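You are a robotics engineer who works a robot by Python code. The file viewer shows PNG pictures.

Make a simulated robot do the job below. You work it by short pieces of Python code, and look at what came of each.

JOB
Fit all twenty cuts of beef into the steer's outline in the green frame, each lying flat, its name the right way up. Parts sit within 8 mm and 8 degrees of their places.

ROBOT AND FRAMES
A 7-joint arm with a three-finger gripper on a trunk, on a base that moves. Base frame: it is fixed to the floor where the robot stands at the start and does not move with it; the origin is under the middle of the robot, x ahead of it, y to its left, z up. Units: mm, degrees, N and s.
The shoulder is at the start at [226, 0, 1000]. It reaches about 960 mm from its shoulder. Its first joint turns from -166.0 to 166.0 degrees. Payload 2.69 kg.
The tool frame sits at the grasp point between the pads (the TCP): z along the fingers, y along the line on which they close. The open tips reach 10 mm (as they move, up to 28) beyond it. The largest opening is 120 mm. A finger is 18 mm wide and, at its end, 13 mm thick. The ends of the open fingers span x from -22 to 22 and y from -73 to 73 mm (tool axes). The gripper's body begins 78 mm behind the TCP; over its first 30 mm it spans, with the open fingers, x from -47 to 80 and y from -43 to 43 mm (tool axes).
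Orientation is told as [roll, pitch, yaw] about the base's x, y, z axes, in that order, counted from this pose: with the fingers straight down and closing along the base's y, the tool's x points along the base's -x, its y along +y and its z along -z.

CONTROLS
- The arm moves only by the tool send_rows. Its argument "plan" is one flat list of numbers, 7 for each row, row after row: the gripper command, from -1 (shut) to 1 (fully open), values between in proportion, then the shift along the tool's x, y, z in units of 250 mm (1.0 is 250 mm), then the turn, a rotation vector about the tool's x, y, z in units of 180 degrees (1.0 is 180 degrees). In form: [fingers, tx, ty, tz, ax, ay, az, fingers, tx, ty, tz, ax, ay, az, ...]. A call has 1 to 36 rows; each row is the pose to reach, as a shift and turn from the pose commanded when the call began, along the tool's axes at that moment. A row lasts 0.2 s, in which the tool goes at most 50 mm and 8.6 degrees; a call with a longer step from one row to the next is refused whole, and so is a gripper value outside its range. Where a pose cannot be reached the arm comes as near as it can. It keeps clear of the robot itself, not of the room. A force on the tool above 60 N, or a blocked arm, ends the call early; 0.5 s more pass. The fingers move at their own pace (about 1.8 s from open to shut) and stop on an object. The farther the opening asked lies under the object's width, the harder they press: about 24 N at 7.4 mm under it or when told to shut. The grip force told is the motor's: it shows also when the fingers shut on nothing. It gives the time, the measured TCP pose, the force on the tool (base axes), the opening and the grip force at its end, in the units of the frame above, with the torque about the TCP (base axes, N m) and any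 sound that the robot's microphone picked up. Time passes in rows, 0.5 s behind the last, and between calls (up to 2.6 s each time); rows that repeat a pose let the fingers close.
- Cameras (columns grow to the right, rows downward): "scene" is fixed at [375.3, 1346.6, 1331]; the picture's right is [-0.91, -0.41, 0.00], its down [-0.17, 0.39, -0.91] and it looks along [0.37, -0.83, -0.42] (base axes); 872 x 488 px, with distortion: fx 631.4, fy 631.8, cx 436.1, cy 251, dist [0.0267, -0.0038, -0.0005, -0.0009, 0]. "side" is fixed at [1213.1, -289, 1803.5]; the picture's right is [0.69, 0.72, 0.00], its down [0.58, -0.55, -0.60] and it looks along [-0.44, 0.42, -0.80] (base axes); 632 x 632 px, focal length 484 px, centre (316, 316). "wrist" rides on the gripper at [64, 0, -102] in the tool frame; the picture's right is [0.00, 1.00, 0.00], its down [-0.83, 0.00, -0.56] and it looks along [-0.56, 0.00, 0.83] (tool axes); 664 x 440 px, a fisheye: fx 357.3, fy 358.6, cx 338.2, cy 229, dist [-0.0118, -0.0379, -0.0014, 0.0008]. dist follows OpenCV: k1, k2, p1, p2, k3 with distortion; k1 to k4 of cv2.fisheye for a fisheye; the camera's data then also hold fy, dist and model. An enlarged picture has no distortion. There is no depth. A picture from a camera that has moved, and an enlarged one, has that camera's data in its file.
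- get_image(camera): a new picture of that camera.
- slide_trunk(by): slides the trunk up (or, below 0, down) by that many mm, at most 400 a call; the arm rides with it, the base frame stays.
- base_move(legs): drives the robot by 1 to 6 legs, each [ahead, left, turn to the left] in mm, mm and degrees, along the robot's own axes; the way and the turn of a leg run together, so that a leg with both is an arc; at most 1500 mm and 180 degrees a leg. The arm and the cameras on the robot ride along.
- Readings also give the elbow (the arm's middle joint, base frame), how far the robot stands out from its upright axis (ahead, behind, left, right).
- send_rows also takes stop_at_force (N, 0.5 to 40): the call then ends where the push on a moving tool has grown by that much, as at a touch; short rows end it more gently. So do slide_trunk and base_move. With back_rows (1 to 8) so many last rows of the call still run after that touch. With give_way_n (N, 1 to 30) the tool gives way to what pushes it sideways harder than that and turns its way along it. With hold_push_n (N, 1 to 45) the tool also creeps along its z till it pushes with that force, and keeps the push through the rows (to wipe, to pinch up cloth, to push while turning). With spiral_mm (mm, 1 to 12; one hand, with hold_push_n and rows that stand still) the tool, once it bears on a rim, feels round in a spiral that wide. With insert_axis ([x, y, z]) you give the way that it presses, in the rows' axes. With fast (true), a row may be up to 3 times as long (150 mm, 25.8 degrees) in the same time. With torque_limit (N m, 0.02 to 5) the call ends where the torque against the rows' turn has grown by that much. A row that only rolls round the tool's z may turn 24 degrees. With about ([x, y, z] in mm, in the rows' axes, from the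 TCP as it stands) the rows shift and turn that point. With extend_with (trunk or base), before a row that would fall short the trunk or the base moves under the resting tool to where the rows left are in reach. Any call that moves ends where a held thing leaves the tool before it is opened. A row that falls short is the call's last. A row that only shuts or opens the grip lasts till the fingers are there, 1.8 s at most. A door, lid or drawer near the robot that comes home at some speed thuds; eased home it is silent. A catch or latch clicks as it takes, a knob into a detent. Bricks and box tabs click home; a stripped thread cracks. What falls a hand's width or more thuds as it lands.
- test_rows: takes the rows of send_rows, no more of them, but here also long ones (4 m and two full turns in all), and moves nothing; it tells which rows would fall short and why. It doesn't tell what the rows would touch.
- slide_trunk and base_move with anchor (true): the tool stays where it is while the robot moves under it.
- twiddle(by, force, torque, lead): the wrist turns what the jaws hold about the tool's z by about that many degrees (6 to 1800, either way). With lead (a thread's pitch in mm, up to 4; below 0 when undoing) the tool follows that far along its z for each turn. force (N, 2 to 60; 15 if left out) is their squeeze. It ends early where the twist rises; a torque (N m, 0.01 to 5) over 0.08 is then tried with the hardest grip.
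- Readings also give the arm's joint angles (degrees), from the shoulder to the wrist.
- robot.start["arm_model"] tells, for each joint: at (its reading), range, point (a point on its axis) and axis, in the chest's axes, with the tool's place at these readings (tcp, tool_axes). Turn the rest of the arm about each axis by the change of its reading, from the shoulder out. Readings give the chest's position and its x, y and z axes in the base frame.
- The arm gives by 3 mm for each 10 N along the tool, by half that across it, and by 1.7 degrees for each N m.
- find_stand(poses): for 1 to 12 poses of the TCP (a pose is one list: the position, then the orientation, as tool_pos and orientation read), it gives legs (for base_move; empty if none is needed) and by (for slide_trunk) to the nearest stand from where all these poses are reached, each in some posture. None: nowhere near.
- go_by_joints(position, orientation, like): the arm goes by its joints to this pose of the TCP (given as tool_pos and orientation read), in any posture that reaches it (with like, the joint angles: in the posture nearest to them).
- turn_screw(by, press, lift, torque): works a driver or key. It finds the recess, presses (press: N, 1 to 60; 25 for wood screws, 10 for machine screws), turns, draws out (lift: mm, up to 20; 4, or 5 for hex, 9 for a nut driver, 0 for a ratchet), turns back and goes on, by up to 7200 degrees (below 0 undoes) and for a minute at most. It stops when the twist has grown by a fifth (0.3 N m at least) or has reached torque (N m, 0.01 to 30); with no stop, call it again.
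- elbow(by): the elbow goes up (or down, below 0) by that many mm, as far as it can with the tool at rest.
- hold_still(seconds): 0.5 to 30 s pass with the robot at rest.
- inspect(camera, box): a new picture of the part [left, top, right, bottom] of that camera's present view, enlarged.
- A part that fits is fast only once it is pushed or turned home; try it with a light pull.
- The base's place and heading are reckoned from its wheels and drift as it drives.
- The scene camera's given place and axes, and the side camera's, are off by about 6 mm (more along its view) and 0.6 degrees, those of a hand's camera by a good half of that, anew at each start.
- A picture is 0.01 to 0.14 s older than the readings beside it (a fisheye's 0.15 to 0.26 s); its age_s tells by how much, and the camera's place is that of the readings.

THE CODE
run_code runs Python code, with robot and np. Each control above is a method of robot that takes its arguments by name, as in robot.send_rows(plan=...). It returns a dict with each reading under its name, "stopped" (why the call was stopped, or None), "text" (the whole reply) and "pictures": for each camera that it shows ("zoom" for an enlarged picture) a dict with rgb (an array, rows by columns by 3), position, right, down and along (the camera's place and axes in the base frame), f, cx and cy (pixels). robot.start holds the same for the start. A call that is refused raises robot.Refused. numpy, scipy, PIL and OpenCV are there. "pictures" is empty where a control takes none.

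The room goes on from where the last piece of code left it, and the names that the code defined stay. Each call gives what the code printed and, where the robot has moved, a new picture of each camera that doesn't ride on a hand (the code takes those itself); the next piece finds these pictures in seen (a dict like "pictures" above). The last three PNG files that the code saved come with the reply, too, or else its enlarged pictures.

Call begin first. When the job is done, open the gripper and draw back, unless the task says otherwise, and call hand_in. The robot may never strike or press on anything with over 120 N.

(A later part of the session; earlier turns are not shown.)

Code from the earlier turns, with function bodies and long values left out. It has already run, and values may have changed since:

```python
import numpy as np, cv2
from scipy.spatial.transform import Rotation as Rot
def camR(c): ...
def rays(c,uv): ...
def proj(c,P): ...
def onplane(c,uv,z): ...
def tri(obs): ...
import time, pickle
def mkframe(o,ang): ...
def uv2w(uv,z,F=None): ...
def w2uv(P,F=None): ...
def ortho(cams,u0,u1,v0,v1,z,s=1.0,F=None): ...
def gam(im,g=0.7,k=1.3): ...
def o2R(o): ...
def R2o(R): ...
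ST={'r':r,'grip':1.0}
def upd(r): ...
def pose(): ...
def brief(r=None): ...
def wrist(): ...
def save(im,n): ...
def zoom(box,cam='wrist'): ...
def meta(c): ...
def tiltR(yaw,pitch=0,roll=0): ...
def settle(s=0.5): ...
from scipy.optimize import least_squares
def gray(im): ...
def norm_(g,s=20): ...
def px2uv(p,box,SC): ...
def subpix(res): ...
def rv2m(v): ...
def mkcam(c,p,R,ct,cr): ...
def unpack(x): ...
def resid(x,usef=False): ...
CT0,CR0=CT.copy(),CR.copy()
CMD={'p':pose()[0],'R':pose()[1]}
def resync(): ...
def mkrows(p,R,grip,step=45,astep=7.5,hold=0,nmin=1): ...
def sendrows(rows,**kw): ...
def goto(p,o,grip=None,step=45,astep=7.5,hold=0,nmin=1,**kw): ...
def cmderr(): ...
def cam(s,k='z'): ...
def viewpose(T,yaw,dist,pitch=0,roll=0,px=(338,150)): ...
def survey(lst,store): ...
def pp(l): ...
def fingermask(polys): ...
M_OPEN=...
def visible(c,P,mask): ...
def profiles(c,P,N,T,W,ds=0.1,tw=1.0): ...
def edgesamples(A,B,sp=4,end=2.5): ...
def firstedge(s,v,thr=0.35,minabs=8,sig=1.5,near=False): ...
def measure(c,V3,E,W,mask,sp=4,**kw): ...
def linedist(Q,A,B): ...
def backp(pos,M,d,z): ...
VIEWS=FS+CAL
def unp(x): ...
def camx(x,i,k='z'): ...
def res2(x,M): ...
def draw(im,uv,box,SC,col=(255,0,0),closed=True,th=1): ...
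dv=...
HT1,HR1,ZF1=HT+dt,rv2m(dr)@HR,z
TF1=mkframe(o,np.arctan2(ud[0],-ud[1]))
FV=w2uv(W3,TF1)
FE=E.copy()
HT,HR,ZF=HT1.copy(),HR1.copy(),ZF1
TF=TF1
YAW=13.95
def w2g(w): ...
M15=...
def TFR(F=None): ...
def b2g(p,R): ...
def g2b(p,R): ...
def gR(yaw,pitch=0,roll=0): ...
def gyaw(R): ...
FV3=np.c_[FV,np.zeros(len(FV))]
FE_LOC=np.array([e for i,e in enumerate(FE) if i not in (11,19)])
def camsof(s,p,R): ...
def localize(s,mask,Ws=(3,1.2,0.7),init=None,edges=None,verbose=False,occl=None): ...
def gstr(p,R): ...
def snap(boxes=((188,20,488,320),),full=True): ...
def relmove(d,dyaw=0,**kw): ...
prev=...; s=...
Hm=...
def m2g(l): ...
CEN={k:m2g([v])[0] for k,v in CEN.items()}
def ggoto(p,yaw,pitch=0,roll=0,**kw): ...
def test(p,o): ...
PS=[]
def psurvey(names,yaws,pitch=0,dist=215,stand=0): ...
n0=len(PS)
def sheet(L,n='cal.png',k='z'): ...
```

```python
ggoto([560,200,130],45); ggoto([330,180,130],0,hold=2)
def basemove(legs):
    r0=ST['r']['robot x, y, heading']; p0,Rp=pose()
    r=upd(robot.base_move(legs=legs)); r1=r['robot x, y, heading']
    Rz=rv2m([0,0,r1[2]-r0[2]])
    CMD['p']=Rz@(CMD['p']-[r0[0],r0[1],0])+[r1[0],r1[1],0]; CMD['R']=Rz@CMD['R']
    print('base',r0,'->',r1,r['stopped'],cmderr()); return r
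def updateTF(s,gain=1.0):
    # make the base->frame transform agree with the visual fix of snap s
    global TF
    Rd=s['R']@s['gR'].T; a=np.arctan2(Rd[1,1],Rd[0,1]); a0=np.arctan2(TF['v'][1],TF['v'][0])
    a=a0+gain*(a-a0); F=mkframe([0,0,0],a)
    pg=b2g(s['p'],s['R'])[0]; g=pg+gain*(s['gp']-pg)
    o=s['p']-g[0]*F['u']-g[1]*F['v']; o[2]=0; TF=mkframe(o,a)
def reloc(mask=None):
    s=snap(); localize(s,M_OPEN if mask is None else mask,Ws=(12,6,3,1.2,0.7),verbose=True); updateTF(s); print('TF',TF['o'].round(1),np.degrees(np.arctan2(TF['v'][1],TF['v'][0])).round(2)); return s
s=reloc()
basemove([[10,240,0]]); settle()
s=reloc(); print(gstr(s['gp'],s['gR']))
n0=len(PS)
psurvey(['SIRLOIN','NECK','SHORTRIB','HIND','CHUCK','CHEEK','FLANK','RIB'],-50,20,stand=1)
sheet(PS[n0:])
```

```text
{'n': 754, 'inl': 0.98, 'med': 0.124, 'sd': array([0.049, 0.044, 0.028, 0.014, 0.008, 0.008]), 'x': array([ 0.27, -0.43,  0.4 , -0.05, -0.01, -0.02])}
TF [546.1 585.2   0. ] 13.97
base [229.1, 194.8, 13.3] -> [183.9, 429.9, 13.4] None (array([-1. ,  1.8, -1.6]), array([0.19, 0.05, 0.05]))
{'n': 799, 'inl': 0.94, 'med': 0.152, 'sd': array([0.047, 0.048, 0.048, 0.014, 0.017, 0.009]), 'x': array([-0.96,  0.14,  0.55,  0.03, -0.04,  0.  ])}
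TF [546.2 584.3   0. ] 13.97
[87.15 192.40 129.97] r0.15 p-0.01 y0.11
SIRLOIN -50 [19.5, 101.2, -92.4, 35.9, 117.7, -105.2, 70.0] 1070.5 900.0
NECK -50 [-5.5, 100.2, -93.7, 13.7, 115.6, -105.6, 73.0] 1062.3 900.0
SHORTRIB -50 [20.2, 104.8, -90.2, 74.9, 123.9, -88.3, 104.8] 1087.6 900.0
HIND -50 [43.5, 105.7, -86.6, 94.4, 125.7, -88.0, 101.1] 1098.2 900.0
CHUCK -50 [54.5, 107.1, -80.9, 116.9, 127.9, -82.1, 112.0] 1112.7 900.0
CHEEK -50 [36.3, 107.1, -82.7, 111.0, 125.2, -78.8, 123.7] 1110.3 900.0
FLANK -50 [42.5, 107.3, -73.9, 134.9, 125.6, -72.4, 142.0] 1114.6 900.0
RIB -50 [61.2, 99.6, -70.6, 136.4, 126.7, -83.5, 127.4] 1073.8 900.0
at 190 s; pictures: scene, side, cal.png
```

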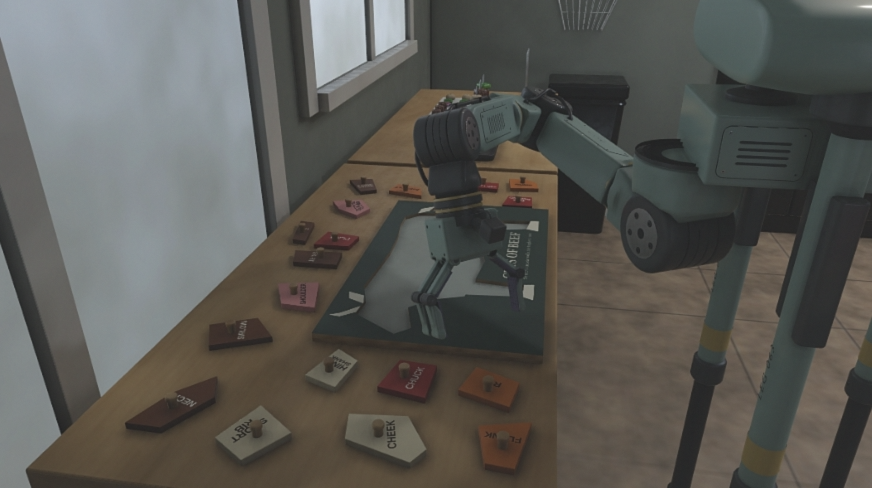

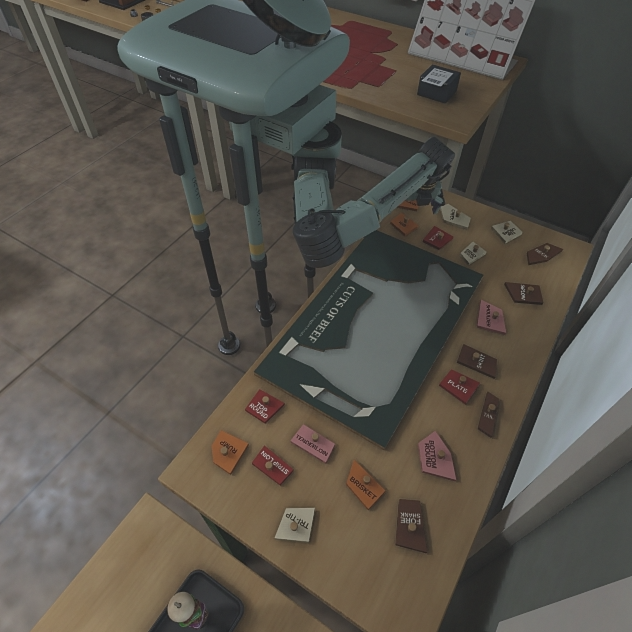

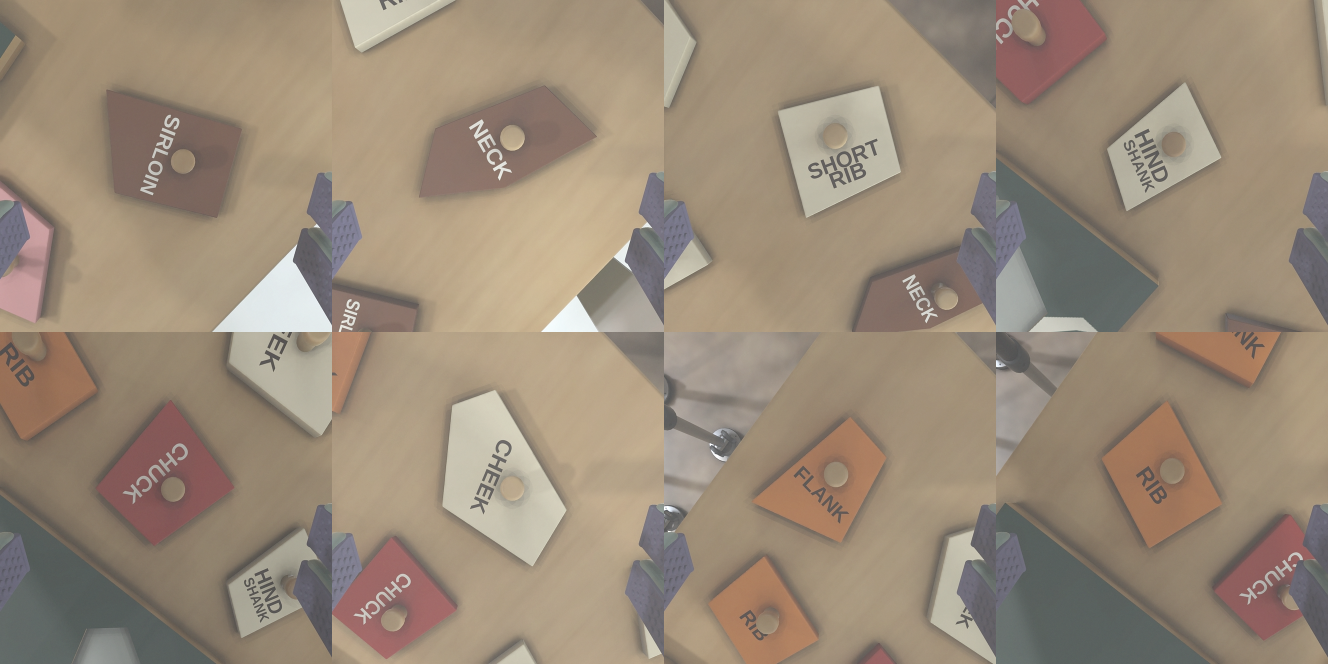

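```python
INIT=dict(
SHOULDER=((0,0),[(93,120),(201,93),(229,225),(145,220)],(156,168),[(196,213),(163,113)]),
SKIRT=((332,0),[(422,130),(564,121),(569,203),(446,204)],(514,164),[(487,137),(492,193)]),
PLATE=((664,0),[(783,107),(892,128),(877,206),(775,208)],(828,176),[(865,155),(802,150)]),
TAIL=((996,0),[(1121,77),(1172,85),(1190,233),(1151,227)],(1160,170),[(1173,144),(1144,148)]),
BOTTOM=((0,332),[(82,451),(184,419),(232,501),(202,565),(130,524)],(154,496),[(190,530),(157,452)]),
FORE=((332,332),[(427,446),(514,415),(557,540),(506,566)],(494,479),[(480,507),(530,485)]),
BRISKET=((664,332),[(784,430),(880,464),(893,541),(768,510)],(829,502),[(872,486),(785,472)]),
TRITIP=((996,332),[(1107,467),(1198,418),(1214,511),(1144,556)],(1163,475),[(1132,503),(1200,499)]),
STRIP=((0,664),[(114,783),(231,792),(227,861),(108,846)],(173,807),[(118,827),(218,838)]),
TENDER=((332,664),[(431,787),(569,787),(562,859),(441,856)],(502,836),[(558,811),(445,811)]),
TOP=((664,664),[(796,773),(883,776),(883,867),(783,869)],(834,838),[(873,798),(803,793)]),
RUMP=((996,664),[(1111,763),(1183,764),(1220,804),(1226,864),(1126,875)],(1167,807),[(1143,832),(1199,833)]),
SIRLOIN=((0,0),[(107,90),(241,128),(217,217),(114,192)],(183,161),[(172,120),(148,190)]),
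NECK=((332,0),[(435,128),(545,86),(597,136),(497,188),(419,197)],(512,138),[(477,125),(503,173)]),
SHORTRIB=((664,0),[(778,111),(878,86),(901,172),(806,217)],(834,136),[(812,172),(875,148)]),
HIND=((996,0),[(1107,149),(1185,82),(1221,158),(1127,210)],(1172,144),[(1142,133),(1160,180)]),
CHUCK=((0,332),[(171,400),(234,487),(153,545),(97,490)],(173,489),[(182,450),(130,497)]),
CHEEK=((332,332),[(452,405),(495,390),(566,510),(532,566),(442,507)],(512,488),[(504,445),(478,508)]),
FLANK=((664,332),[(851,416),(886,458),(841,543),(753,498)],(835,474),[(800,475),(843,517)]),
RIB=((996,332),[(1169,402),(1221,505),(1150,548),(1102,458)],(1172,471),[(1143,473),(1160,498)]))
TFkeep=TF
for s in PS:
    TF=s['TF']; s['rp'],s['rR']=b2g(s['p'],s['R'])
    try:
        localize(s,M_OPEN,Ws=(4,2,1.2)); print(s['name'],s['yaw'],s.get('pitch',0),s['info']['n'],s['info']['inl'],s['info']['x'],s['info']['sd'][:3])
    except Exception as e: print(s['name'],'fail',e); s['gp'],s['gR']=s['rp'],s['rR']
TF=TFkeep
def area(P): return 0.5*np.sum(P[:,0]*np.roll(P[:,1],-1)-P[:,1]*np.roll(P[:,0],-1))
PC={}
for nm,(off,poly,kn,tx) in INIT.items():
    s=[s for s in PS if s['name']==nm and s.get('pitch',0)==20][0]; c=mkcam(s['z'],s['rp'],s['rR'],HT,HR)
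    f=lambda l,z:onplane(c,(np.array(l,float).reshape(-1,2)-off)*2+0.5,z)[:,:2]
    P=f(poly,-3); P=P if area(P)>0 else P[::-1]; t=f(tx,-3); t=t[1]-t[0]
    PC[nm]=dict(P=P,knob=f(kn,17)[0],ang=np.degrees(np.arctan2(t[1],t[0])),top=s)
```

```text
SHOULDER 0 0 152 0.89 [ 0.63 -0.65  0.29  0.    0.15 -0.07] [0.26  0.187 0.617]
SKIRT 0 0 91 0.98 [-0.   -0.29 -1.76  0.    0.    0.02] [5.    0.556 5.962]
PLATE 0 0 218 0.74 [-0.09  0.07  0.45 -0.    0.01 -0.1 ] [0.977 0.188 0.411]
numpy/_core/fromnumeric.py:3860: RuntimeWarning: Mean of empty slice.
  return _methods._mean(a, axis=axis, dtype=dtype,
numpy/_core/_methods.py:144: RuntimeWarning: invalid value encountered in scalar divide
  ret = ret.dtype.type(ret / rcount)
TAIL 0 0 0 nan [0. 0. 0. 0. 0. 0.] [5. 5. 5.]
BOTTOM 0 0 30 1.0 [-0.   -0.43 -0.07 -0.   -0.    0.03] [5.    0.738 4.956]
TENDER 0 0 393 0.84 [ 0.3  -0.4  -0.48 -0.17  0.25  0.08] [0.061 0.109 0.094]
TOP 0 0 572 0.85 [ 0.11  0.04 -0.8  -0.02  0.2  -0.05] [0.04  0.073 0.109]
TOP 90 0 564 0.7 [-0.84 -0.15  0.17 -0.    0.01 -0.02] [0.04  0.087 0.107]
TENDER 90 0 620 0.71 [-0.38 -0.68  0.29 -0.15  0.02  0.07] [0.05  0.126 0.138]
BOTTOM 90 0 307 0.89 [-0.3  -0.34  0.66 -0.11  0.05  0.06] [0.162 0.128 0.316]
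TAIL 90 0 115 1.0 [ 0.07  0.05  0.83 -0.01  0.02  0.06] [0.551 0.335 0.559]
PLATE 90 0 406 0.87 [ 1.13  0.29 -0.89  0.17  0.05 -0.01] [0.367 0.062 0.23 ]
SKIRT 90 0 333 0.87 [ 2.06  0.34  1.37  0.03  0.11 -0.05] [0.311 0.089 0.226]
SHOULDER 90 0 306 0.82 [ 0.1   1.31  0.17 -0.3  -0.12  0.01] [0.111 0.102 0.158]
CHUCK 90 0 171 0.9 [ 0.7   0.52 -0.69  0.    0.   -0.  ] [0.175 0.503 0.186]
RIB 90 0 152 0.94 [-0.    0.73 -0.36  0.    0.    0.06] [0.192 0.312 0.272]
SHOULDER 90 20 290 0.87 [-0.15  0.46  0.98  0.05 -0.06 -0.01] [0.148 0.073 0.239]
SKIRT 90 20 170 0.84 [ 0.54  0.06  1.58  0.   -0.01  0.06] [0.562 0.12  0.484]
PLATE 90 20 240 0.83 [-0.63  0.31  2.63  0.31 -0.06  0.09] [0.348 0.036 0.522]
TAIL 90 20 107 0.9 [-0.58  0.02  2.35 -0.03  0.06 -0.07] [0.923 0.477 0.969]
BOTTOM 90 20 251 0.88 [-0.26 -0.07  1.36  0.13  0.08 -0.02] [0.252 0.066 0.38 ]
FORE 90 20 135 0.95 [ 0.97  1.43  1.98  0.02 -0.01 -0.1 ] [0.641 0.933 0.894]
BRISKET 90 20 245 0.92 [ 0.03 -1.17  1.22  0.23  0.03 -0.18] [0.113 0.071 0.313]
TRITIP 90 20 0 nan [0. 0. 0. 0. 0. 0.] [5. 5. 5.]
STRIP 90 20 58 1.0 [-0.99  0.   -0.46 -0.   -0.    0.02] [3.061 5.    4.142]
TENDER 90 20 403 0.77 [ 0.24 -0.07 -2.11  0.17  0.99 -0.13] [0.102 0.271 0.293]
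TOP 90 20 440 0.79 [-0.63  0.3  -0.77 -0.05  0.33  0.07] [0.091 0.062 0.126]
RUMP 90 20 5 1.0 [-0.22 -0.06  0.08  0.    0.   -0.01] [3.868 4.048 2.752]
SIRLOIN -50 20 262 0.97 [ 0.45  0.84 -0.35 -0.11  0.09  0.07] [0.289 0.125 0.382]
NECK -50 20 192 0.95 [ 1.54  0.46 -0.31 -0.01  0.07 -0.07] [0.307 0.372 0.713]
SHORTRIB -50 20 85 0.95 [0.94 1.93 0.32 0.02 0.02 0.01] [0.567 0.839 1.018]
HIND -50 20 347 0.88 [ 1.95  0.75  0.07  0.07 -0.04  0.06] [0.076 0.139 0.233]
CHUCK -50 20 425 0.92 [ 0.51 -0.58  0.55  0.26 -0.01  0.08] [0.062 0.177 0.173]
CHEEK -50 20 134 1.0 [ 0.94  1.43  1.04  0.02 -0.    0.07] [0.244 0.888 0.809]
FLANK -50 20 0 nan [0. 0. 0. 0. 0. 0.] [5. 5. 5.]
RIB -50 20 142 0.98 [ 2.8   0.1  -3.95  0.    0.   -0.08] [2.946 3.136 9.022]
at 190 s; pictures: none, as the robot has not moved
```

```python
TFkeep=TF; TF=TF1
rows_=[]
for i in range(20):
    s=VIEWS[i]; p,R=b2g(s['p']+dv[i,:3],rv2m(dv[i,3:])@s['R']); c=mkcam(s['w'],p,R,HT,HR)
    es,d,o=measure(c,FV3,FE_LOC,1.5,M_OPEN,sp=4); Q=backp(c['position'],camR(c),d,0)
    k=np.linalg.norm(Q-c['position'],axis=1)<420
    rows_.append((c,es[k],proj(c,Q[k])))
TF=TFkeep
def rf(x):
    out=[]
    for c,es,uv in rows_:
        d=dict(c); d['cx']+=x[0];d['cy']+=x[1];d['f']*=1+x[2]/100;d['fy']*=1+x[3]/100; d['dist']=c['dist']+np.r_[x[4:6]/100,0,0]
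        Q=onplane(d,uv,0); out.append(linedist(Q,FV3[FE_LOC[es,0]],FV3[FE_LOC[es,1]])/0.1)
    return np.concatenate(out)
print(np.median(abs(rf(np.zeros(6))))*0.1)
sol=least_squares(rf,np.zeros(6),loss='cauchy'); print(sol.x.round(3),np.median(abs(rf(sol.x)))*0.1)
sol2=least_squares(lambda x:rf(np.r_[x,0,0,0,0]),np.zeros(2),loss='cauchy'); print(sol2.x.round(3),np.median(abs(sol2.fun))*0.1)
```

```text
0.39860050936435654
[-0.389 -0.535  0.01  -0.013 -0.088 -0.04 ] 0.1686139964900022
[-0.34  -0.543] 0.18905375316280462
at 190 s; pictures: none, as the robot has not moved
```

```python
ggoto([60,150,110],-20,hold=0); ggoto([200,160,90],0,hold=3)
s=snap(((188,20,488,320),(238,20,438,220),(120,0,560,440),(20,0,340,320),(330,0,650,320),(280,30,400,150)))
for k in s:
    if k[0] in 'zw' and isinstance(s[k],dict): print(k,s[k]['f'],s[k]['cx'],s[k]['cy'],s[k]['rgb'].shape)
for off in (0,-0.5):
    print('off',off)
    for k in ['z','z1','z2','z3','z4','w']:
        t={'p':s['p'],'R':s['R'],k:dict(s[k])}; t[k]['cx']+=off; t[k]['cy']+=off
        localize(t,M_OPEN); c=mkcam(t[k],t['gp'],t['gR'],HT,HR)
        print(k,gstr(t['gp'],t['gR']),onplane(c,proj(c,c['position']+100*(0.95*c['along']-0.25*c['down'])),0)[0,:2].round(2),t['info']['n'],t['info']['med'],t['info']['sd'][:3])
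save(np.hstack([gam(s[k]['rgb']) for k in ('z2','z3','z4')]),'o.png')
```

```text
z 633.5 332.4 474.2 (664, 664, 3)
z1 996.1 332.5 688.7 (664, 664, 3)
z2 362.8 327.6 352.6 (664, 664, 3)
z3 261.0 559.5 559.5 (664, 664, 3)
z4 262.1 101.8 561.9 (664, 664, 3)
z5 1620.7 322.4 1027.3 (664, 664, 3)
w 357.3 338.2 229.0 (440, 664, 3)
off 0
z [198.12 159.43 89.51] r0.39 p0.18 y0.14 [196.43 157.26] 202 0.024 [0.03  0.045 0.081]
z1 [198.16 159.42 89.45] r0.37 p0.21 y0.14 [196.49 157.18] 60 0.007 [0.177 0.169 0.128]
z2 [198.03 159.42 89.53] r0.40 p0.15 y0.15 [196.33 157.31] 326 0.049 [0.03  0.047 0.079]
z3 [198.00 159.43 89.78] r0.39 p0.16 y0.16 [196.29 157.38] 550 0.081 [0.033 0.05  0.041]
z4 [197.92 159.45 89.87] r0.34 p0.16 y0.15 [196.3  157.44] 378 0.069 [0.046 0.064 0.05 ]
w [197.81 159.53 89.88] r0.39 p0.11 y0.15 [196.11 157.6 ] 445 0.171 [0.051 0.055 0.035]
off -0.5
z [198.25 159.37 89.40] r0.37 p0.22 y0.13 [196.58 157.11] 201 0.025 [0.03  0.045 0.081]
z1 [198.23 159.37 89.38] r0.36 p0.23 y0.13 [196.58 157.09] 60 0.008 [0.183 0.179 0.132]
z2 [198.26 159.32 89.34] r0.38 p0.20 y0.13 [196.58 157.06] 324 0.051 [0.031 0.048 0.082]
z3 [198.28 159.27 89.43] r0.36 p0.22 y0.12 [196.63 157.03] 551 0.082 [0.032 0.05  0.041]
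z4 [198.25 159.33 89.53] r0.35 p0.23 y0.13 [196.62 157.1 ] 379 0.084 [0.047 0.067 0.051]
w [198.01 159.33 89.69] r0.32 p0.17 y0.10 [196.42 157.25] 444 0.17 [0.051 0.054 0.036]
at 195 s; pictures: scene, side, o.png
```

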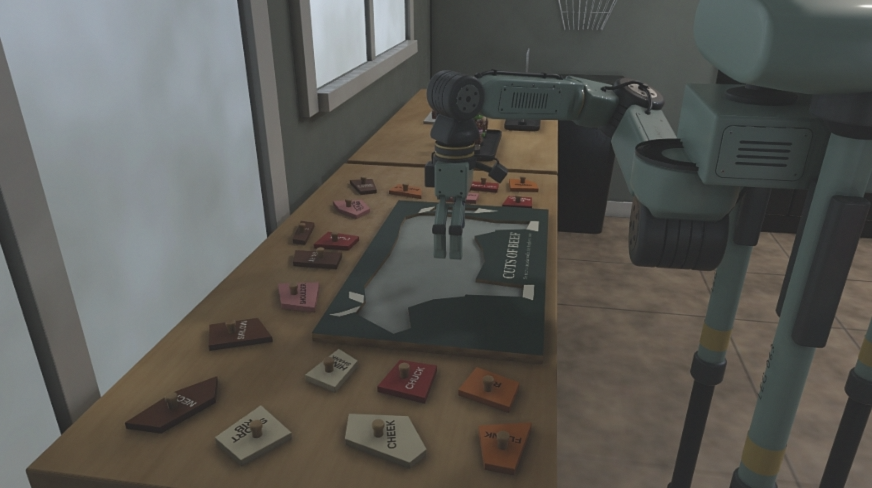

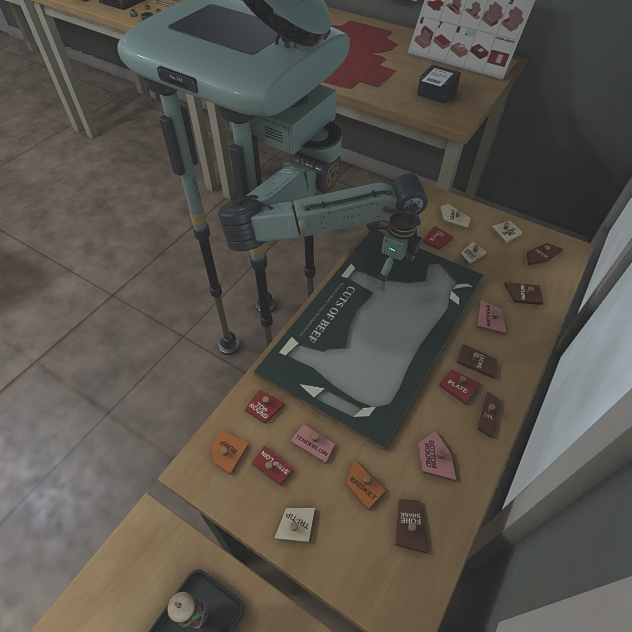

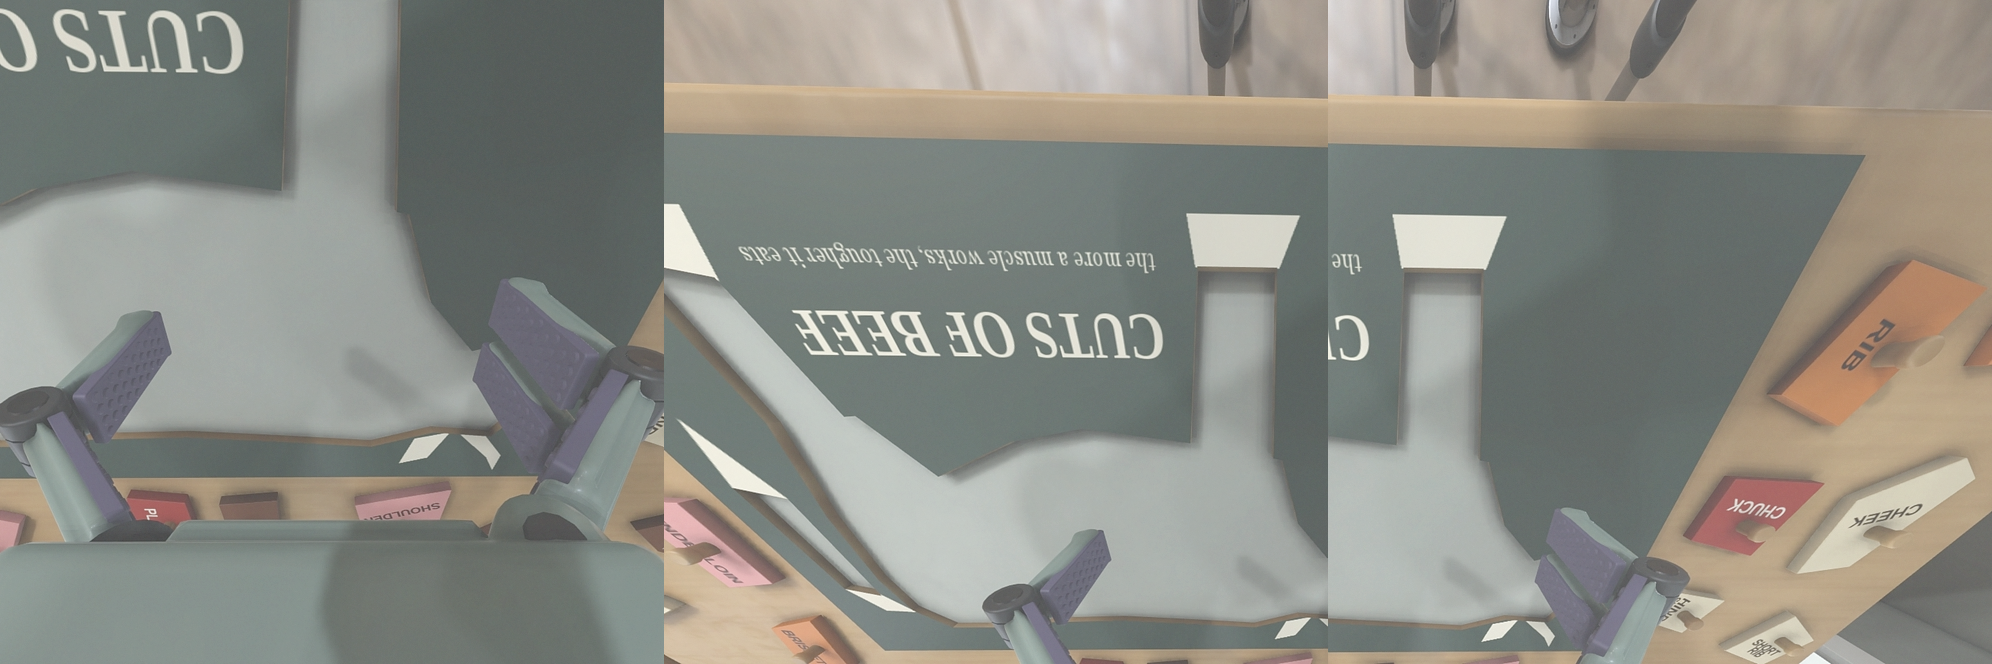

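```python
def mkcam(c,p,R,ct,cr):
    if '_f' not in c: c['_f']=c['rgb'].astype(np.float32)
    d=dict(c); d['cx']=c['cx']-0.5; d['cy']=c['cy']-0.5; d['position']=p+R@ct; M=cr@R.T; d['right'],d['down'],d['along']=M; return d
a=0.5/633.5*180/np.pi*0.93
HR=rv2m([-a,a,0])@HR1
t={'p':s['p'],'R':s['R'],'z':s['z']}; localize(t,M_OPEN); print(gstr(t['gp'],t['gR']),'(was 198.12 159.43 89.51 r0.39 p0.18)')
names=list(PC); offs=np.cumsum([0]+[len(PC[n]['P']) for n in names]); nP=offs[-1]
PE=np.array([(offs[i]+j,offs[i]+(j+1)%len(PC[n]['P'])) for i,n in enumerate(names) for j in range(len(PC[n]['P']))])
PEN=np.array([i for i,n in enumerate(names) for j in range(len(PC[n]['P']))])
def knobhide(cp,Q,K,zp,r=9.5,h=22):
    # is the ray from camera cp to Q blocked by a knob at K (n x 2)
    hid=np.zeros(len(Q),bool)
    for hh in np.linspace(1,h,8):
        f=np.clip((zp+hh-Q[:,2])/(cp[2]-Q[:,2]),0,1); X_=Q[:,:2]+f[:,None]*(cp[:2]-Q[:,:2])
        hid|=(np.linalg.norm(X_[:,None]-K[None],axis=2)<r).any(1)
    return hid
nv=len(PS); KN=np.array([PC[n]['knob'] for n in names]); PV0=np.vstack([PC[n]['P'] for n in names])
Y=np.r_[-3.,np.zeros(6*nv),PV0.ravel()]
def unq(y): return y[0],y[1:1+6*nv].reshape(nv,6),y[1+6*nv:].reshape(-1,2)
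def camy(y,i):
    d=y[1+6*i:7+6*i]; s=PS[i]; return mkcam(s['z'],s['rp']+d[:3],rv2m(d[3:])@s['rR'],HT,HR)
def measP(y,i,W,only=None):
    zp,_,PV=unq(y); c=camy(y,i); P3=np.c_[PV,np.full(len(PV),zp)]
    es,d,o=measure(c,P3,PE,W,M_OPEN,sp=3,minabs=8,thr=0.6)
    Q=backp(c['position'],camR(c),d,zp); A,B=P3[PE[es,0]],P3[PE[es,1]]
    k=(linedist(np.tile(c['position'],(len(es),1)),A,B)<2)&~knobhide(c['position'],Q,KN,zp)
    k&=np.linalg.norm(Q[:,:2]-c['position'][:2],axis=1)<130
    if only: k&=PEN[es]==names.index(PS[i]['name'])
    ef,df,_=measure(c,FV3,FE_LOC,W,M_OPEN,sp=4)
    return es[k],d[k],ef,df
def resP(y,M):
    zp,dv,PV=unq(y); P3=np.c_[PV,np.full(len(PV),zp)]; out=[]
    for i,(es,d,ef,df) in enumerate(M):
        s=PS[i]; R=rv2m(dv[i,3:])@s['rR']; cp=s['rp']+dv[i,:3]+R@HT; Mx=HR@R.T
        out.append(linedist(backp(cp,Mx,d,zp),P3[PE[es,0]],P3[PE[es,1]])/0.15)
        out.append(linedist(backp(cp,Mx,df,0),FV3[FE_LOC[ef,0]],FV3[FE_LOC[ef,1]])/0.15)
    out+=[(dv[:,:3]/0.6).ravel(),(dv[:,3:]/0.12).ravel(),(PV-PV0).ravel()/5]
    return np.concatenate(out)
t0=time.time()
for W in (4,2.5,1.2,0.8):
    MP=[measP(Y,i,W) for i in range(nv)]
    sol=least_squares(resP,Y,args=(MP,),loss='soft_l1' if W>2 else 'cauchy',x_scale='jac',max_nfev=12); Y=sol.x
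    N_=sum(len(m[0])+len(m[2]) for m in MP); rr=resP(Y,MP)[:N_]*0.15
    print(W,N_,np.median(abs(rr)).round(3),np.mean(abs(rr)>0.3).round(3),Y[0],time.time()-t0)
zp,dvp,PV=unq(Y); print(dvp.std(0),dvp.mean(0))
ims=[]
for i,n in enumerate(names):
    PC[n]['P']=PV[offs[i]:offs[i+1]].copy(); j=[k for k,s in enumerate(PS) if s is PC[n]['top']][0]; PC[n]['cam']=camy(Y,j)
```

```text
[198.15 159.45 89.46] r0.41 p0.18 y0.15 (was 198.12 159.43 89.51 r0.39 p0.18)
4 4730 0.05 0.085 -3.8185623585860506 24.35736608505249
2.5 4830 0.021 0.038 -5.4057557494960315 52.13445448875427
1.2 4899 0.019 0.043 -5.41699128496744 75.85906386375427
0.8 4911 0.019 0.04 -5.423086207033521 104.4415693283081
[0.71496382 0.60170698 0.51742272 0.09662783 0.11399731 0.09013687] [ 0.04618193  0.06036391 -0.05872168  0.01139091 -0.02286032 -0.00324406]
at 195 s; pictures: none, as the robot has not moved
```

```python
def gortho(c,cen,ang,half,z,SC):
    xs=(np.arange(int(2*half*SC))+0.5)/SC-half; U,V_=np.meshgrid(xs,-xs); a=np.radians(ang)
    P=np.c_[cen[0]+U.ravel()*np.cos(a)-V_.ravel()*np.sin(a),cen[1]+U.ravel()*np.sin(a)+V_.ravel()*np.cos(a),np.full(U.size,z)]
    p=proj(c,P).reshape(U.shape+(2,)).astype(np.float32); return cv2.remap(c['rgb'],p[...,0],p[...,1],cv2.INTER_CUBIC)
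def r2(a): a=np.radians(a); return np.array([[np.cos(a),-np.sin(a)],[np.sin(a),np.cos(a)]])
def fitknob(c,K,z,W=2.0,r0=7.5):
    K=np.array(K,float)
    for W_ in (W,1.0,0.7):
        th=np.radians(np.arange(0,360,6)); N=np.c_[np.cos(th),np.sin(th),0*th]; T=np.c_[-np.sin(th),np.cos(th),0*th]
        P=np.r_[K,z]+r0*N; s,v=profiles(c,P,N,T,W_,tw=0.3); o,st=firstedge(s,v,thr=0.9); k=~np.isnan(o); Q=(P+N*o[:,None])[k,:2]
        sol=least_squares(lambda x:(np.linalg.norm(Q-x[:2],axis=1)-x[2])/0.1,np.r_[K,r0],loss='cauchy'); K,r0=sol.x[:2],sol.x[2]
    return K,r0,np.median(abs(sol.fun))*0.1
ZP=zp; ims=[]
for n in names:
    q=PC[n]; c=q['cam']; off,_,kn,_=INIT[n]
    K0=onplane(c,(np.array([kn],float)-off)*2+0.5,ZP+17)[0,:2]
    K,r0,e=fitknob(c,K0,ZP+17); q['knob']=K
    # text direction: sharpest row profile
    best=[]
    inner=(q['P']-K)
    for da in np.arange(-6,6.01,0.25):
        im=gray(gortho(c,K,q['ang']+da,55,ZP,3)); m=np.zeros(im.shape,np.uint8); L=inner@r2(q['ang']+da)
        cv2.fillPoly(m,[np.c_[(L[:,0]+55)*3,(55-L[:,1])*3].astype(np.int32)],1); m=cv2.erode(m,np.ones((9,9),np.uint8)); cv2.circle(m,(165,165),30,0,-1)
        gy=cv2.Sobel(im,cv2.CV_32F,0,1)*m; best.append((np.sum(gy.sum(1)**2),da))
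    q['ang']+=max(best)[1]; q['L']=(q['P']-K)@r2(q['ang'])
    im=gam(gortho(c,K,q['ang'],65,ZP,2.6)); draw(im,q['L'],(-65,65,-65,65),2.6,(0,0,255)); ims.append(im)
    print(n,K.round(1),round(r0,2),round(e,2),round(q['ang'],1),q['L'].round(1).tolist())
save(np.vstack([np.hstack(ims[i:i+5]) for i in range(0,20,5)]),'o.png')
```

```text
SHOULDER [121.8 423.1] 7.4 0.04 20.3 [[-30.3, 20.2], [-54.0, -33.8], [34.8, -42.4], [43.3, 29.0]]
SKIRT [267.8 426.6] 7.44 0.02 -173.3 [[22.1, -48.4], [30.8, 36.2], [-22.8, 36.1], [-28.6, -57.3]]
PLATE [346.7 424.1] 7.45 0.02 86.2 [[35.6, 25.1], [-35.2, 18.3], [-39.5, -33.3], [32.6, -41.6]]
TAIL [379.6 506. ] 7.47 0.02 97.7 [[12.0, 37.7], [-15.0, 46.2], [-14.2, -51.5], [17.8, -60.2]]
BOTTOM [538.7 454.2] 7.4 0.04 29.4 [[-8.0, 23.7], [-57.9, -4.5], [-27.8, -43.3], [33.1, -39.0], [48.2, 28.0]]
FORE [702.9 465.4] 7.43 0.02 -62.1 [[-19.4, -55.5], [20.1, -55.4], [29.6, 29.3], [-28.4, 38.9]]
BRISKET [669.6 348.2] 6.98 0.07 81.3 [[40.1, 12.0], [-48.0, 20.6], [-28.8, -28.7], [36.1, -39.7]]
TRITIP [822.  273.9] 7.44 0.01 -86.1 [[-17.1, -52.4], [32.7, -24.3], [24.0, 34.2], [-36.6, 8.2]]
STRIP [751.9 165. ] 7.43 0.02 -95.3 [[-41.0, -28.0], [41.0, -29.7], [36.9, 14.9], [-38.8, 12.7]]
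TENDER [648.9 211.5] 6.98 0.07 90.4 [[41.4, 14.6], [-41.1, 16.6], [-43.7, -30.5], [45.8, -30.5]]
TOP [634.4  71.2] 7.42 0.02 84.3 [[32.8, 25.2], [-35.7, 16.6], [-27.3, -41.5], [28.8, -37.2]]
RUMP [776.8  67.5] 7.38 0.06 -90.6 [[-27.3, -44.2], [41.5, -35.3], [35.1, 3.0], [9.1, 28.0], [-36.2, 28.0]]
SIRLOIN [ -8.6 471.8] 7.47 0.03 19.4 [[35.5, -35.4], [26.4, 37.0], [-33.1, 29.4], [-24.3, -61.4]]
NECK [-188.5  463.3] 7.47 0.03 70.6 [[0.8, -72.4], [24.6, -19.4], [26.6, 49.5], [-17.6, 34.6], [-30.6, -39.1]]
SHORTRIB [-220.4  335.7] 7.45 0.04 150.8 [[-37.2, -42.8], [34.2, -36.3], [37.4, 20.0], [-28.6, 28.6]]
HIND [-79.5 292.5] 7.39 0.03 64.3 [[26.8, -46.7], [20.2, 26.8], [-32.5, 23.0], [-16.2, -40.3]]
CHUCK [-74.9 186.8] 7.44 0.02 -9.3 [[38.7, -34.2], [33.7, 21.0], [-32.5, 26.3], [-34.6, -42.8]]
CHEEK [-194.5  191.9] 7.44 0.03 16.5 [[29.6, -37.9], [42.6, 36.2], [-2.8, 40.6], [-50.8, -33.9], [-31.5, -55.3]]
FLANK [-189.1   42.9] 7.45 0.02 84.8 [[-27.9, -52.2], [34.6, -28.4], [15.2, 32.2], [-19.3, 31.8]]
RIB [-84.4  70.4] 7.47 0.03 74.9 [[-33.2, -32.4], [32.9, -41.0], [36.2, 17.2], [-37.5, 22.4]]
at 195 s; pictures: o.png
```

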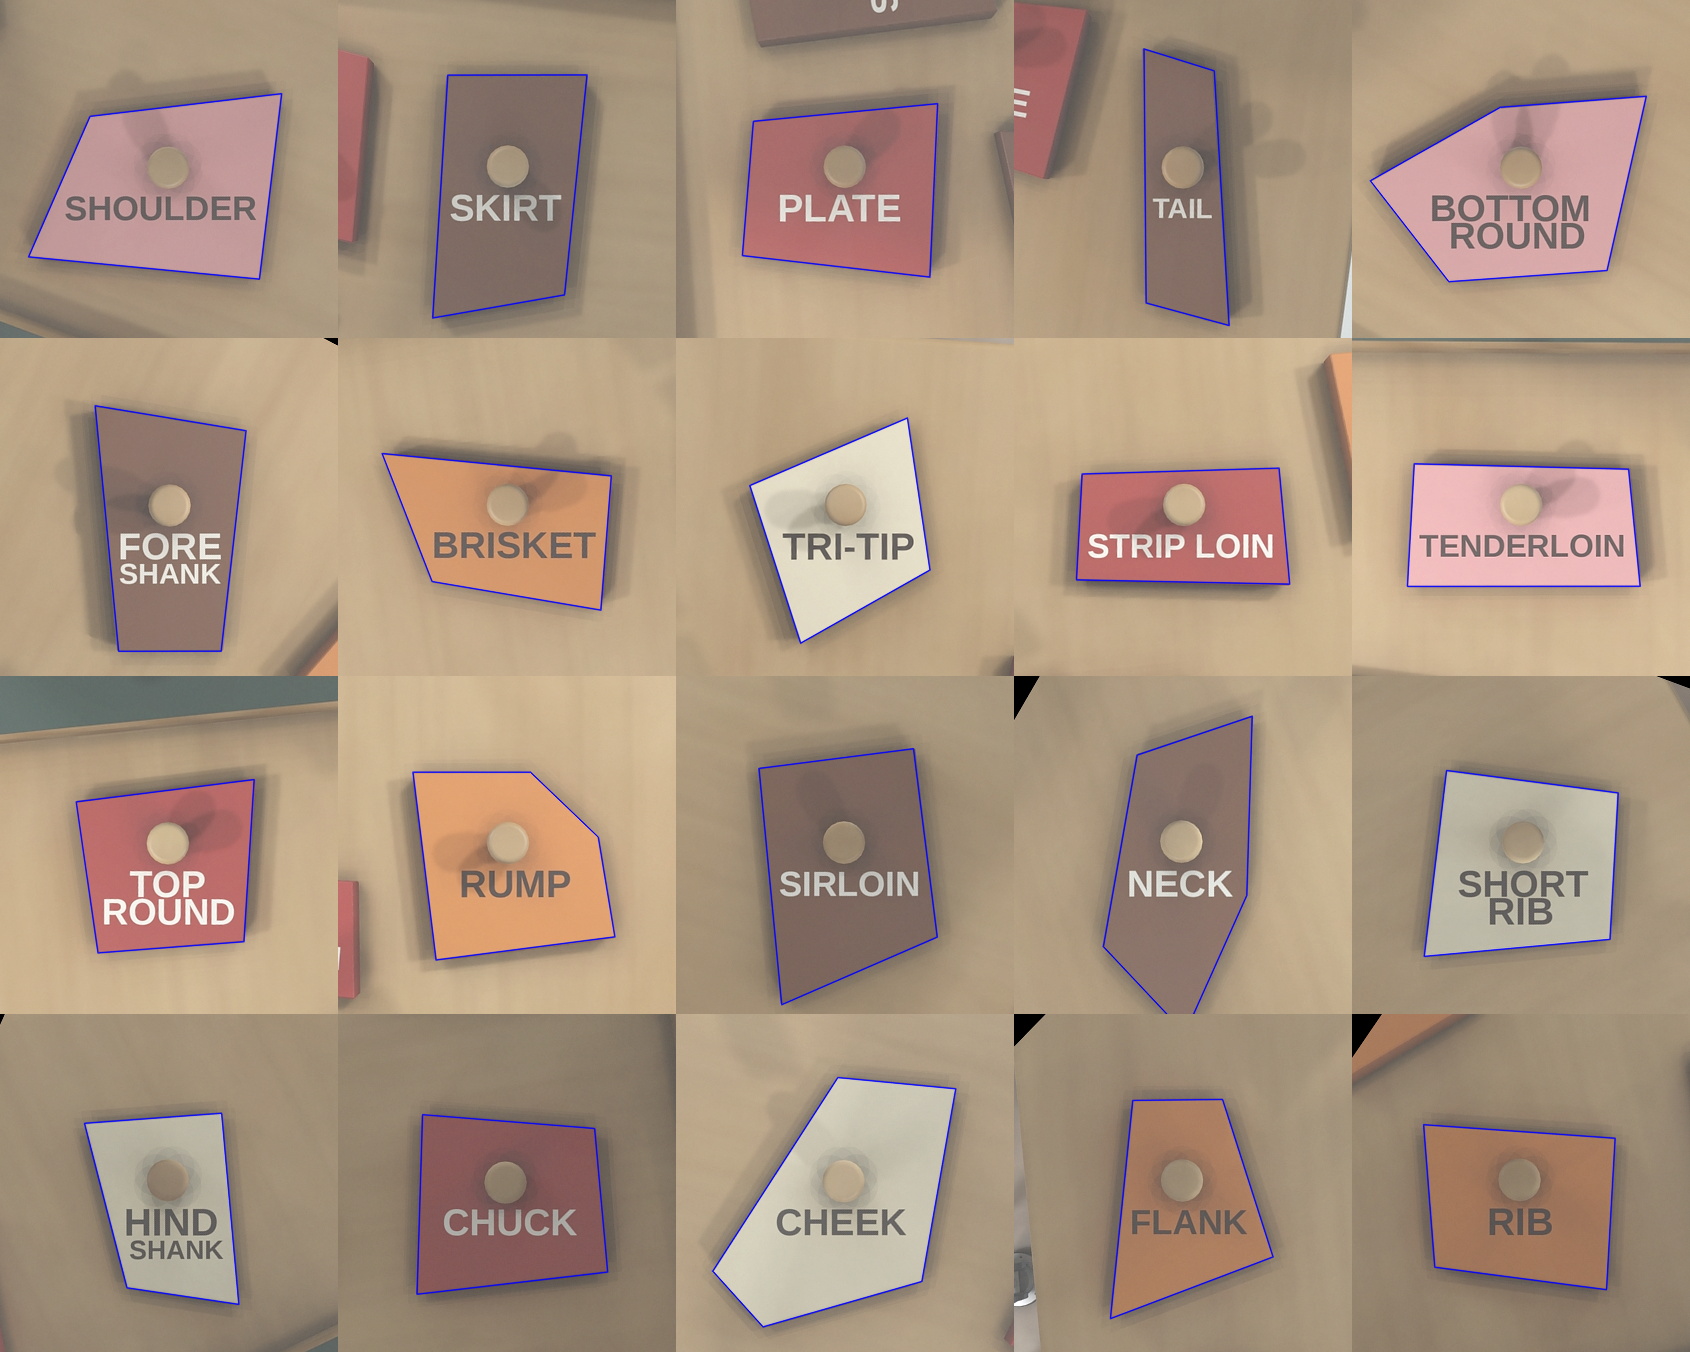

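```python
G0=dict(CHEEK=(71.7,258.2),NECK=(132.8,259.5),CHUCK=(193.6,282.8),RIB=(265.2,281),STRIP=(341.6,285.5),SIRLOIN=(414.4,271),RUMP=(479,280),TOP=(487.6,217.8),BOTTOM=(467.8,152),HIND=(480.2,85.3),TRITIP=(426.5,201),FLANK=(373.8,176.4),SKIRT=(322.3,172.7),PLATE=(259.7,157),TENDER=(341.6,239.5),SHORTRIB=(260.6,218.5),SHOULDER=(188.8,218),BRISKET=(183,163.5),FORE=(190,94),TAIL=(548.3,216.3))
def poly(n,g): return PC[n]['L']@r2(g[2]).T+np.array(g[:2])
def inter(a,b,c,d):
    t=np.linalg.solve(np.array([b-a,c-d]).T,c-a); return a+t[0]*(b-a)
FEH=[tuple(e) for e in FE[:31]]
def facing(polys):
    # pairs (piece, edge, fraction, other, other edge) of edges that face one another
    out=[]
    for n,P in polys.items():
        for i in range(len(P)):
            A,B=P[i],P[(i+1)%len(P)]; L=np.linalg.norm(B-A); T=(B-A)/L; N=np.array([T[1],-T[0]])
            for f in np.linspace(3/L,1-3/L,9):
                X_=A+f*(B-A); best=None
                cands=[(m,j,Q[j],Q[(j+1)%len(Q)]) for m,Q in polys.items() if m!=n for j in range(len(Q))]+[('F',j,FV[a],FV[b]) for j,(a,b) in enumerate(FEH)]
                for m,j,C,D in cands:
                    L2=np.linalg.norm(D-C); T2=(D-C)/L2
                    if T2@T>-0.97: continue
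                    t=(X_-C)@T2; d=(X_-C)@np.array([T2[1],-T2[0]])
                    if 0<t<L2 and abs(d)<6 and (best is None or abs(d)<abs(best[0])): best=(d,m,j)
                out.append((n,i,f)+(best[1:] if best else (None,None)))
    return out
def gapof(polys,t):
    n,i,f,m,j=t; P=polys[n]; X_=P[i]+f*(P[(i+1)%len(P)]-P[i])
    C,D=(FV[FEH[j][0]],FV[FEH[j][1]]) if m=='F' else (polys[m][j],polys[m][(j+1)%len(polys[m])])
    T2=(D-C)/np.linalg.norm(D-C); return (X_-C)@np.array([T2[1],-T2[0]])
g=np.r_[np.array([[*G0[n],0] for n in names]).ravel(),1.5,1.5]
for it in range(2):
    FA=facing({n:poly(n,g[3*i:3*i+3]) for i,n in enumerate(names)}); un=[t for t in FA if t[3] is None]; FA=[t for t in FA if t[3] and not (t[3]=='F' and t[4] in (11,19))]
    def rg(g):
        ps={n:poly(n,g[3*i:3*i+3]) for i,n in enumerate(names)}
        return np.array([gapof(ps,t)-(g[-1] if t[3]=='F' else g[-2]) for t in FA])/0.15
    sol=least_squares(rg,g,loss='soft_l1'); g=sol.x
print('unmatched',un); print('gap piece-piece, piece-frame',g[-2:],'rms',(sol.fun*0.15).std(),'max',abs(sol.fun*0.15).max())
GOAL={n:g[3*i:3*i+3].copy() for i,n in enumerate(names)}
for n in names: print(n,GOAL[n].round(2))
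bx=(0,590,0,350); im=np.full((350*3,590*3,3),255,np.uint8); draw(im,FV[:27],bx,3,(0,120,0)); draw(im,FV[27:31],bx,3,(0,120,0))
for n in names:
    draw(im,poly(n,GOAL[n]),bx,3,(200,0,0)); x,y=int(GOAL[n][0]*3),int((350-GOAL[n][1])*3); cv2.circle(im,(x,y),22,(0,0,0)); cv2.putText(im,n,(x-50,y+50),0,0.7,(0,0,0),2)
save(im,'o.png')
pickle.dump(dict(FV=FV,FE=FE,GOAL=GOAL,PC={n:{k:v for k,v in q.items() if k in('P','knob','ang','L')} for n,q in PC.items()},HT=HT,HR=HR,ZF=ZF),open('model.pkl','wb'))
```

```text
unmatched [('SIRLOIN', 2, np.float64(0.5), None, None)]
gap piece-piece, piece-frame [1.41008268 0.62716498] rms 0.1611488444125547 max 1.1282252547257074
SHOULDER [188.77 219.17  -0.48]
SKIRT [3.2198e+02 1.7202e+02 4.0000e-02]
PLATE [260.   156.62  -0.54]
TAIL [548.47 216.96   0.62]
BOTTOM [4.6795e+02 1.5168e+02 2.9000e-01]
FORE [189.64  93.14  -0.19]
BRISKET [183.09 163.47  -0.26]
TRITIP [ 4.2654e+02  2.0059e+02 -3.0000e-02]
STRIP [ 3.4329e+02  2.8590e+02 -2.7000e-01]
TENDER [ 3.4305e+02  2.4004e+02 -7.0000e-02]
TOP [4.8772e+02 2.1846e+02 1.9000e-01]
RUMP [4.7883e+02 2.8051e+02 7.0000e-02]
SIRLOIN [ 4.1466e+02  2.7163e+02 -2.2000e-01]
NECK [133.03 259.78  -0.31]
SHORTRIB [262.18 219.26  -0.33]
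HIND [4.807e+02 8.457e+01 5.000e-02]
CHUCK [193.81 283.62  -0.38]
CHEEK [ 7.1340e+01  2.5823e+02 -2.0000e-01]
FLANK [3.7347e+02 1.7608e+02 4.0000e-02]
RIB [ 2.6684e+02  2.8165e+02 -1.3000e-01]
at 195 s; pictures: o.png
```

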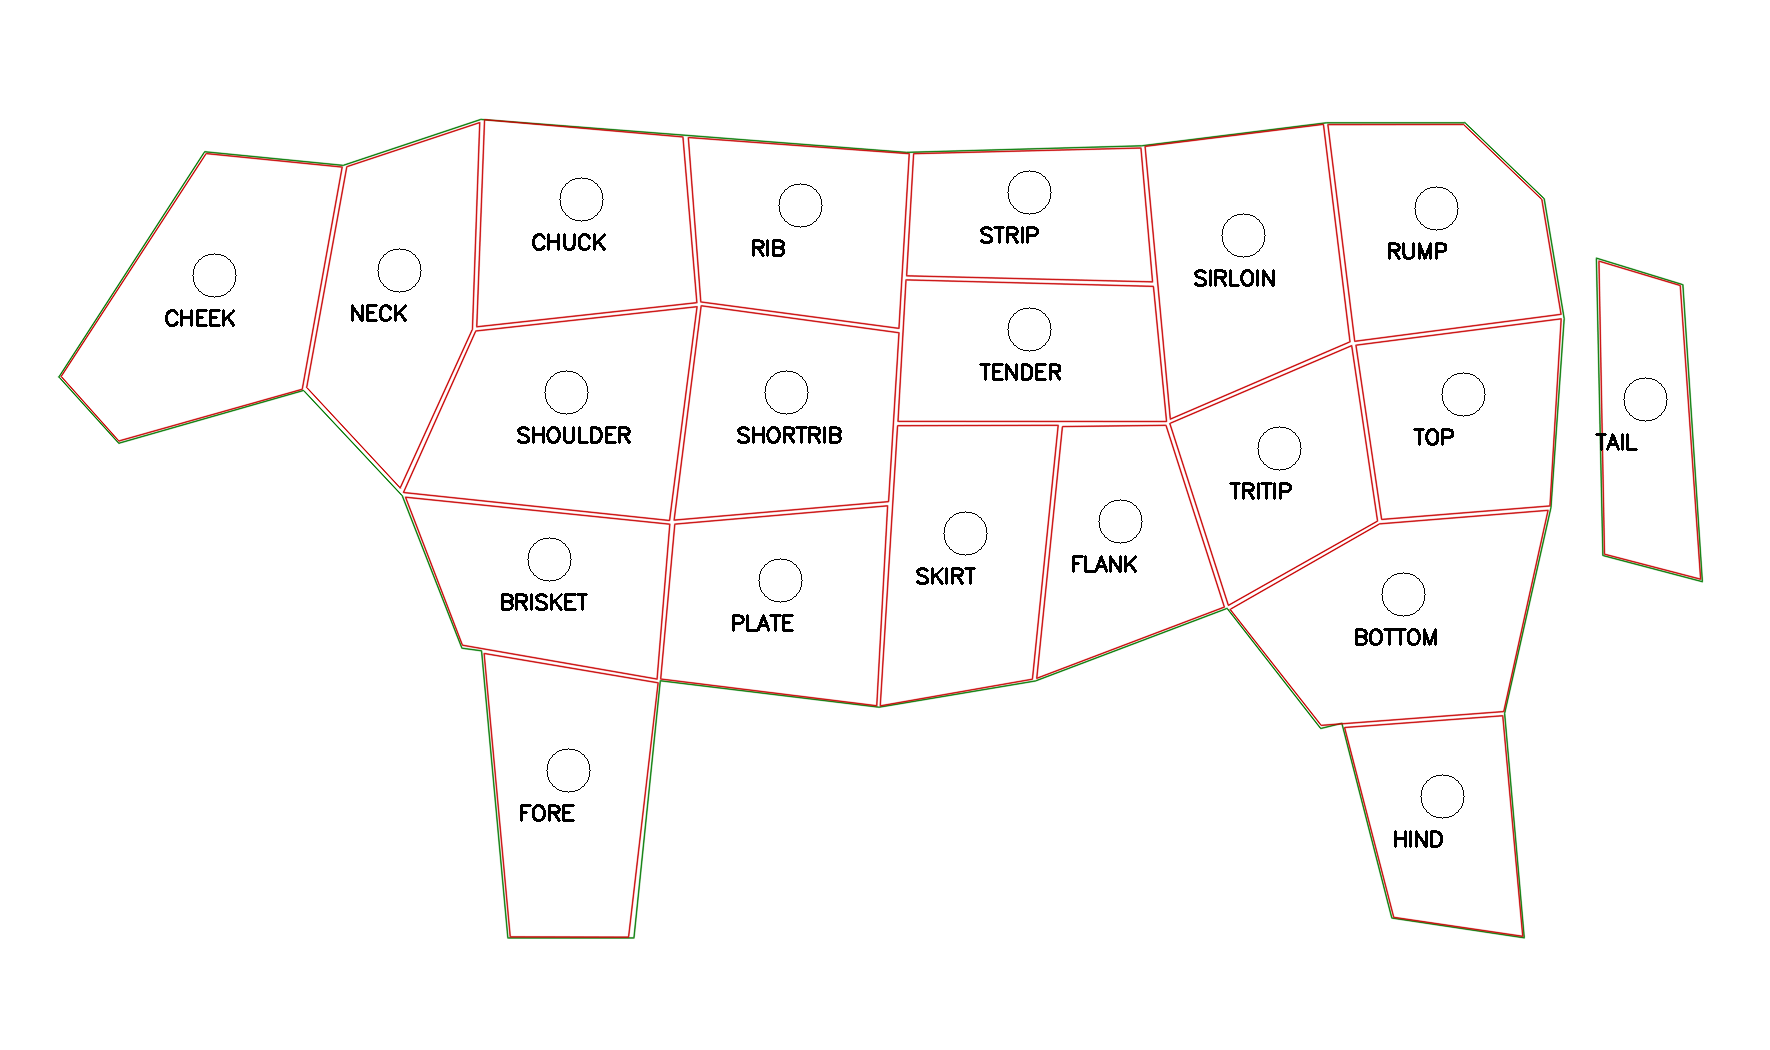

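```python
ps={n:poly(n,GOAL[n]) for n in names}
ed={}
for t in FA: ed.setdefault((t[0],t[1],t[3]),[]).append(gapof(ps,t))
for k,v in ed.items():
    tgt=g[-1] if k[2]=='F' else g[-2]
    if max(abs(np.array(v)-tgt))>0.25: print(k,np.round(v,2))
ims=[]
for n in ('FORE','NECK','SKIRT','TAIL'):
    q=PC[n]; im=gam(gortho(q['cam'],q['knob'],q['ang'],75,ZP,6),0.7,1.2); 
    for P in q['L']: cv2.circle(im,(int((P[0]+75)*6),int((75-P[1])*6)),6,(0,0,255),1)
    ims.append(im[:,200:700])
save(np.hstack(ims),'o.png')
```

```text
('SKIRT', 3, 'F') [0.38 0.42 0.46 0.5  0.55 0.59 0.63 0.68 0.72]
('FORE', 0, 'F') [0.34 0.33 0.32 0.31 0.3  0.3  0.29 0.28 0.27]
('FORE', 1, 'F') [1.76 1.62 1.49 1.36 1.23 1.1  0.96 0.83 0.7 ]
('TENDER', 2, 'FLANK') [1.7  1.56 1.43 1.3 ]
('TOP', 3, 'F') [0.41 0.48 0.55 0.62 0.69 0.76 0.83 0.9  0.97]
('SIRLOIN', 1, 'F') [0.39 0.38 0.37 0.37 0.36 0.35 0.35 0.34 0.33]
('NECK', 4, 'F') [1.44 1.42 1.4  1.38 1.36 1.35 1.33 1.31 1.29]
('HIND', 3, 'F') [0.33 0.34 0.35 0.36 0.37 0.38 0.39 0.4  0.41]
('CHUCK', 0, 'RIB') [1.35 1.4  1.45 1.49 1.54 1.59 1.64 1.69 1.74]
('CHUCK', 1, 'F') [0.58 0.51 0.44 0.36 0.29 0.22 0.15 0.08 0.01]
('FLANK', 2, 'TENDER') [1.3  1.34 1.39 1.44 1.48 1.53 1.57 1.62 1.66]
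('RIB', 2, 'F') [0.37 0.41 0.44 0.48 0.51 0.54 0.58 0.61 0.65]
('RIB', 3, 'CHUCK') [1.74 1.69 1.64 1.59 1.54 1.49 1.45 1.4  1.35]
at 195 s; pictures: o.png
```

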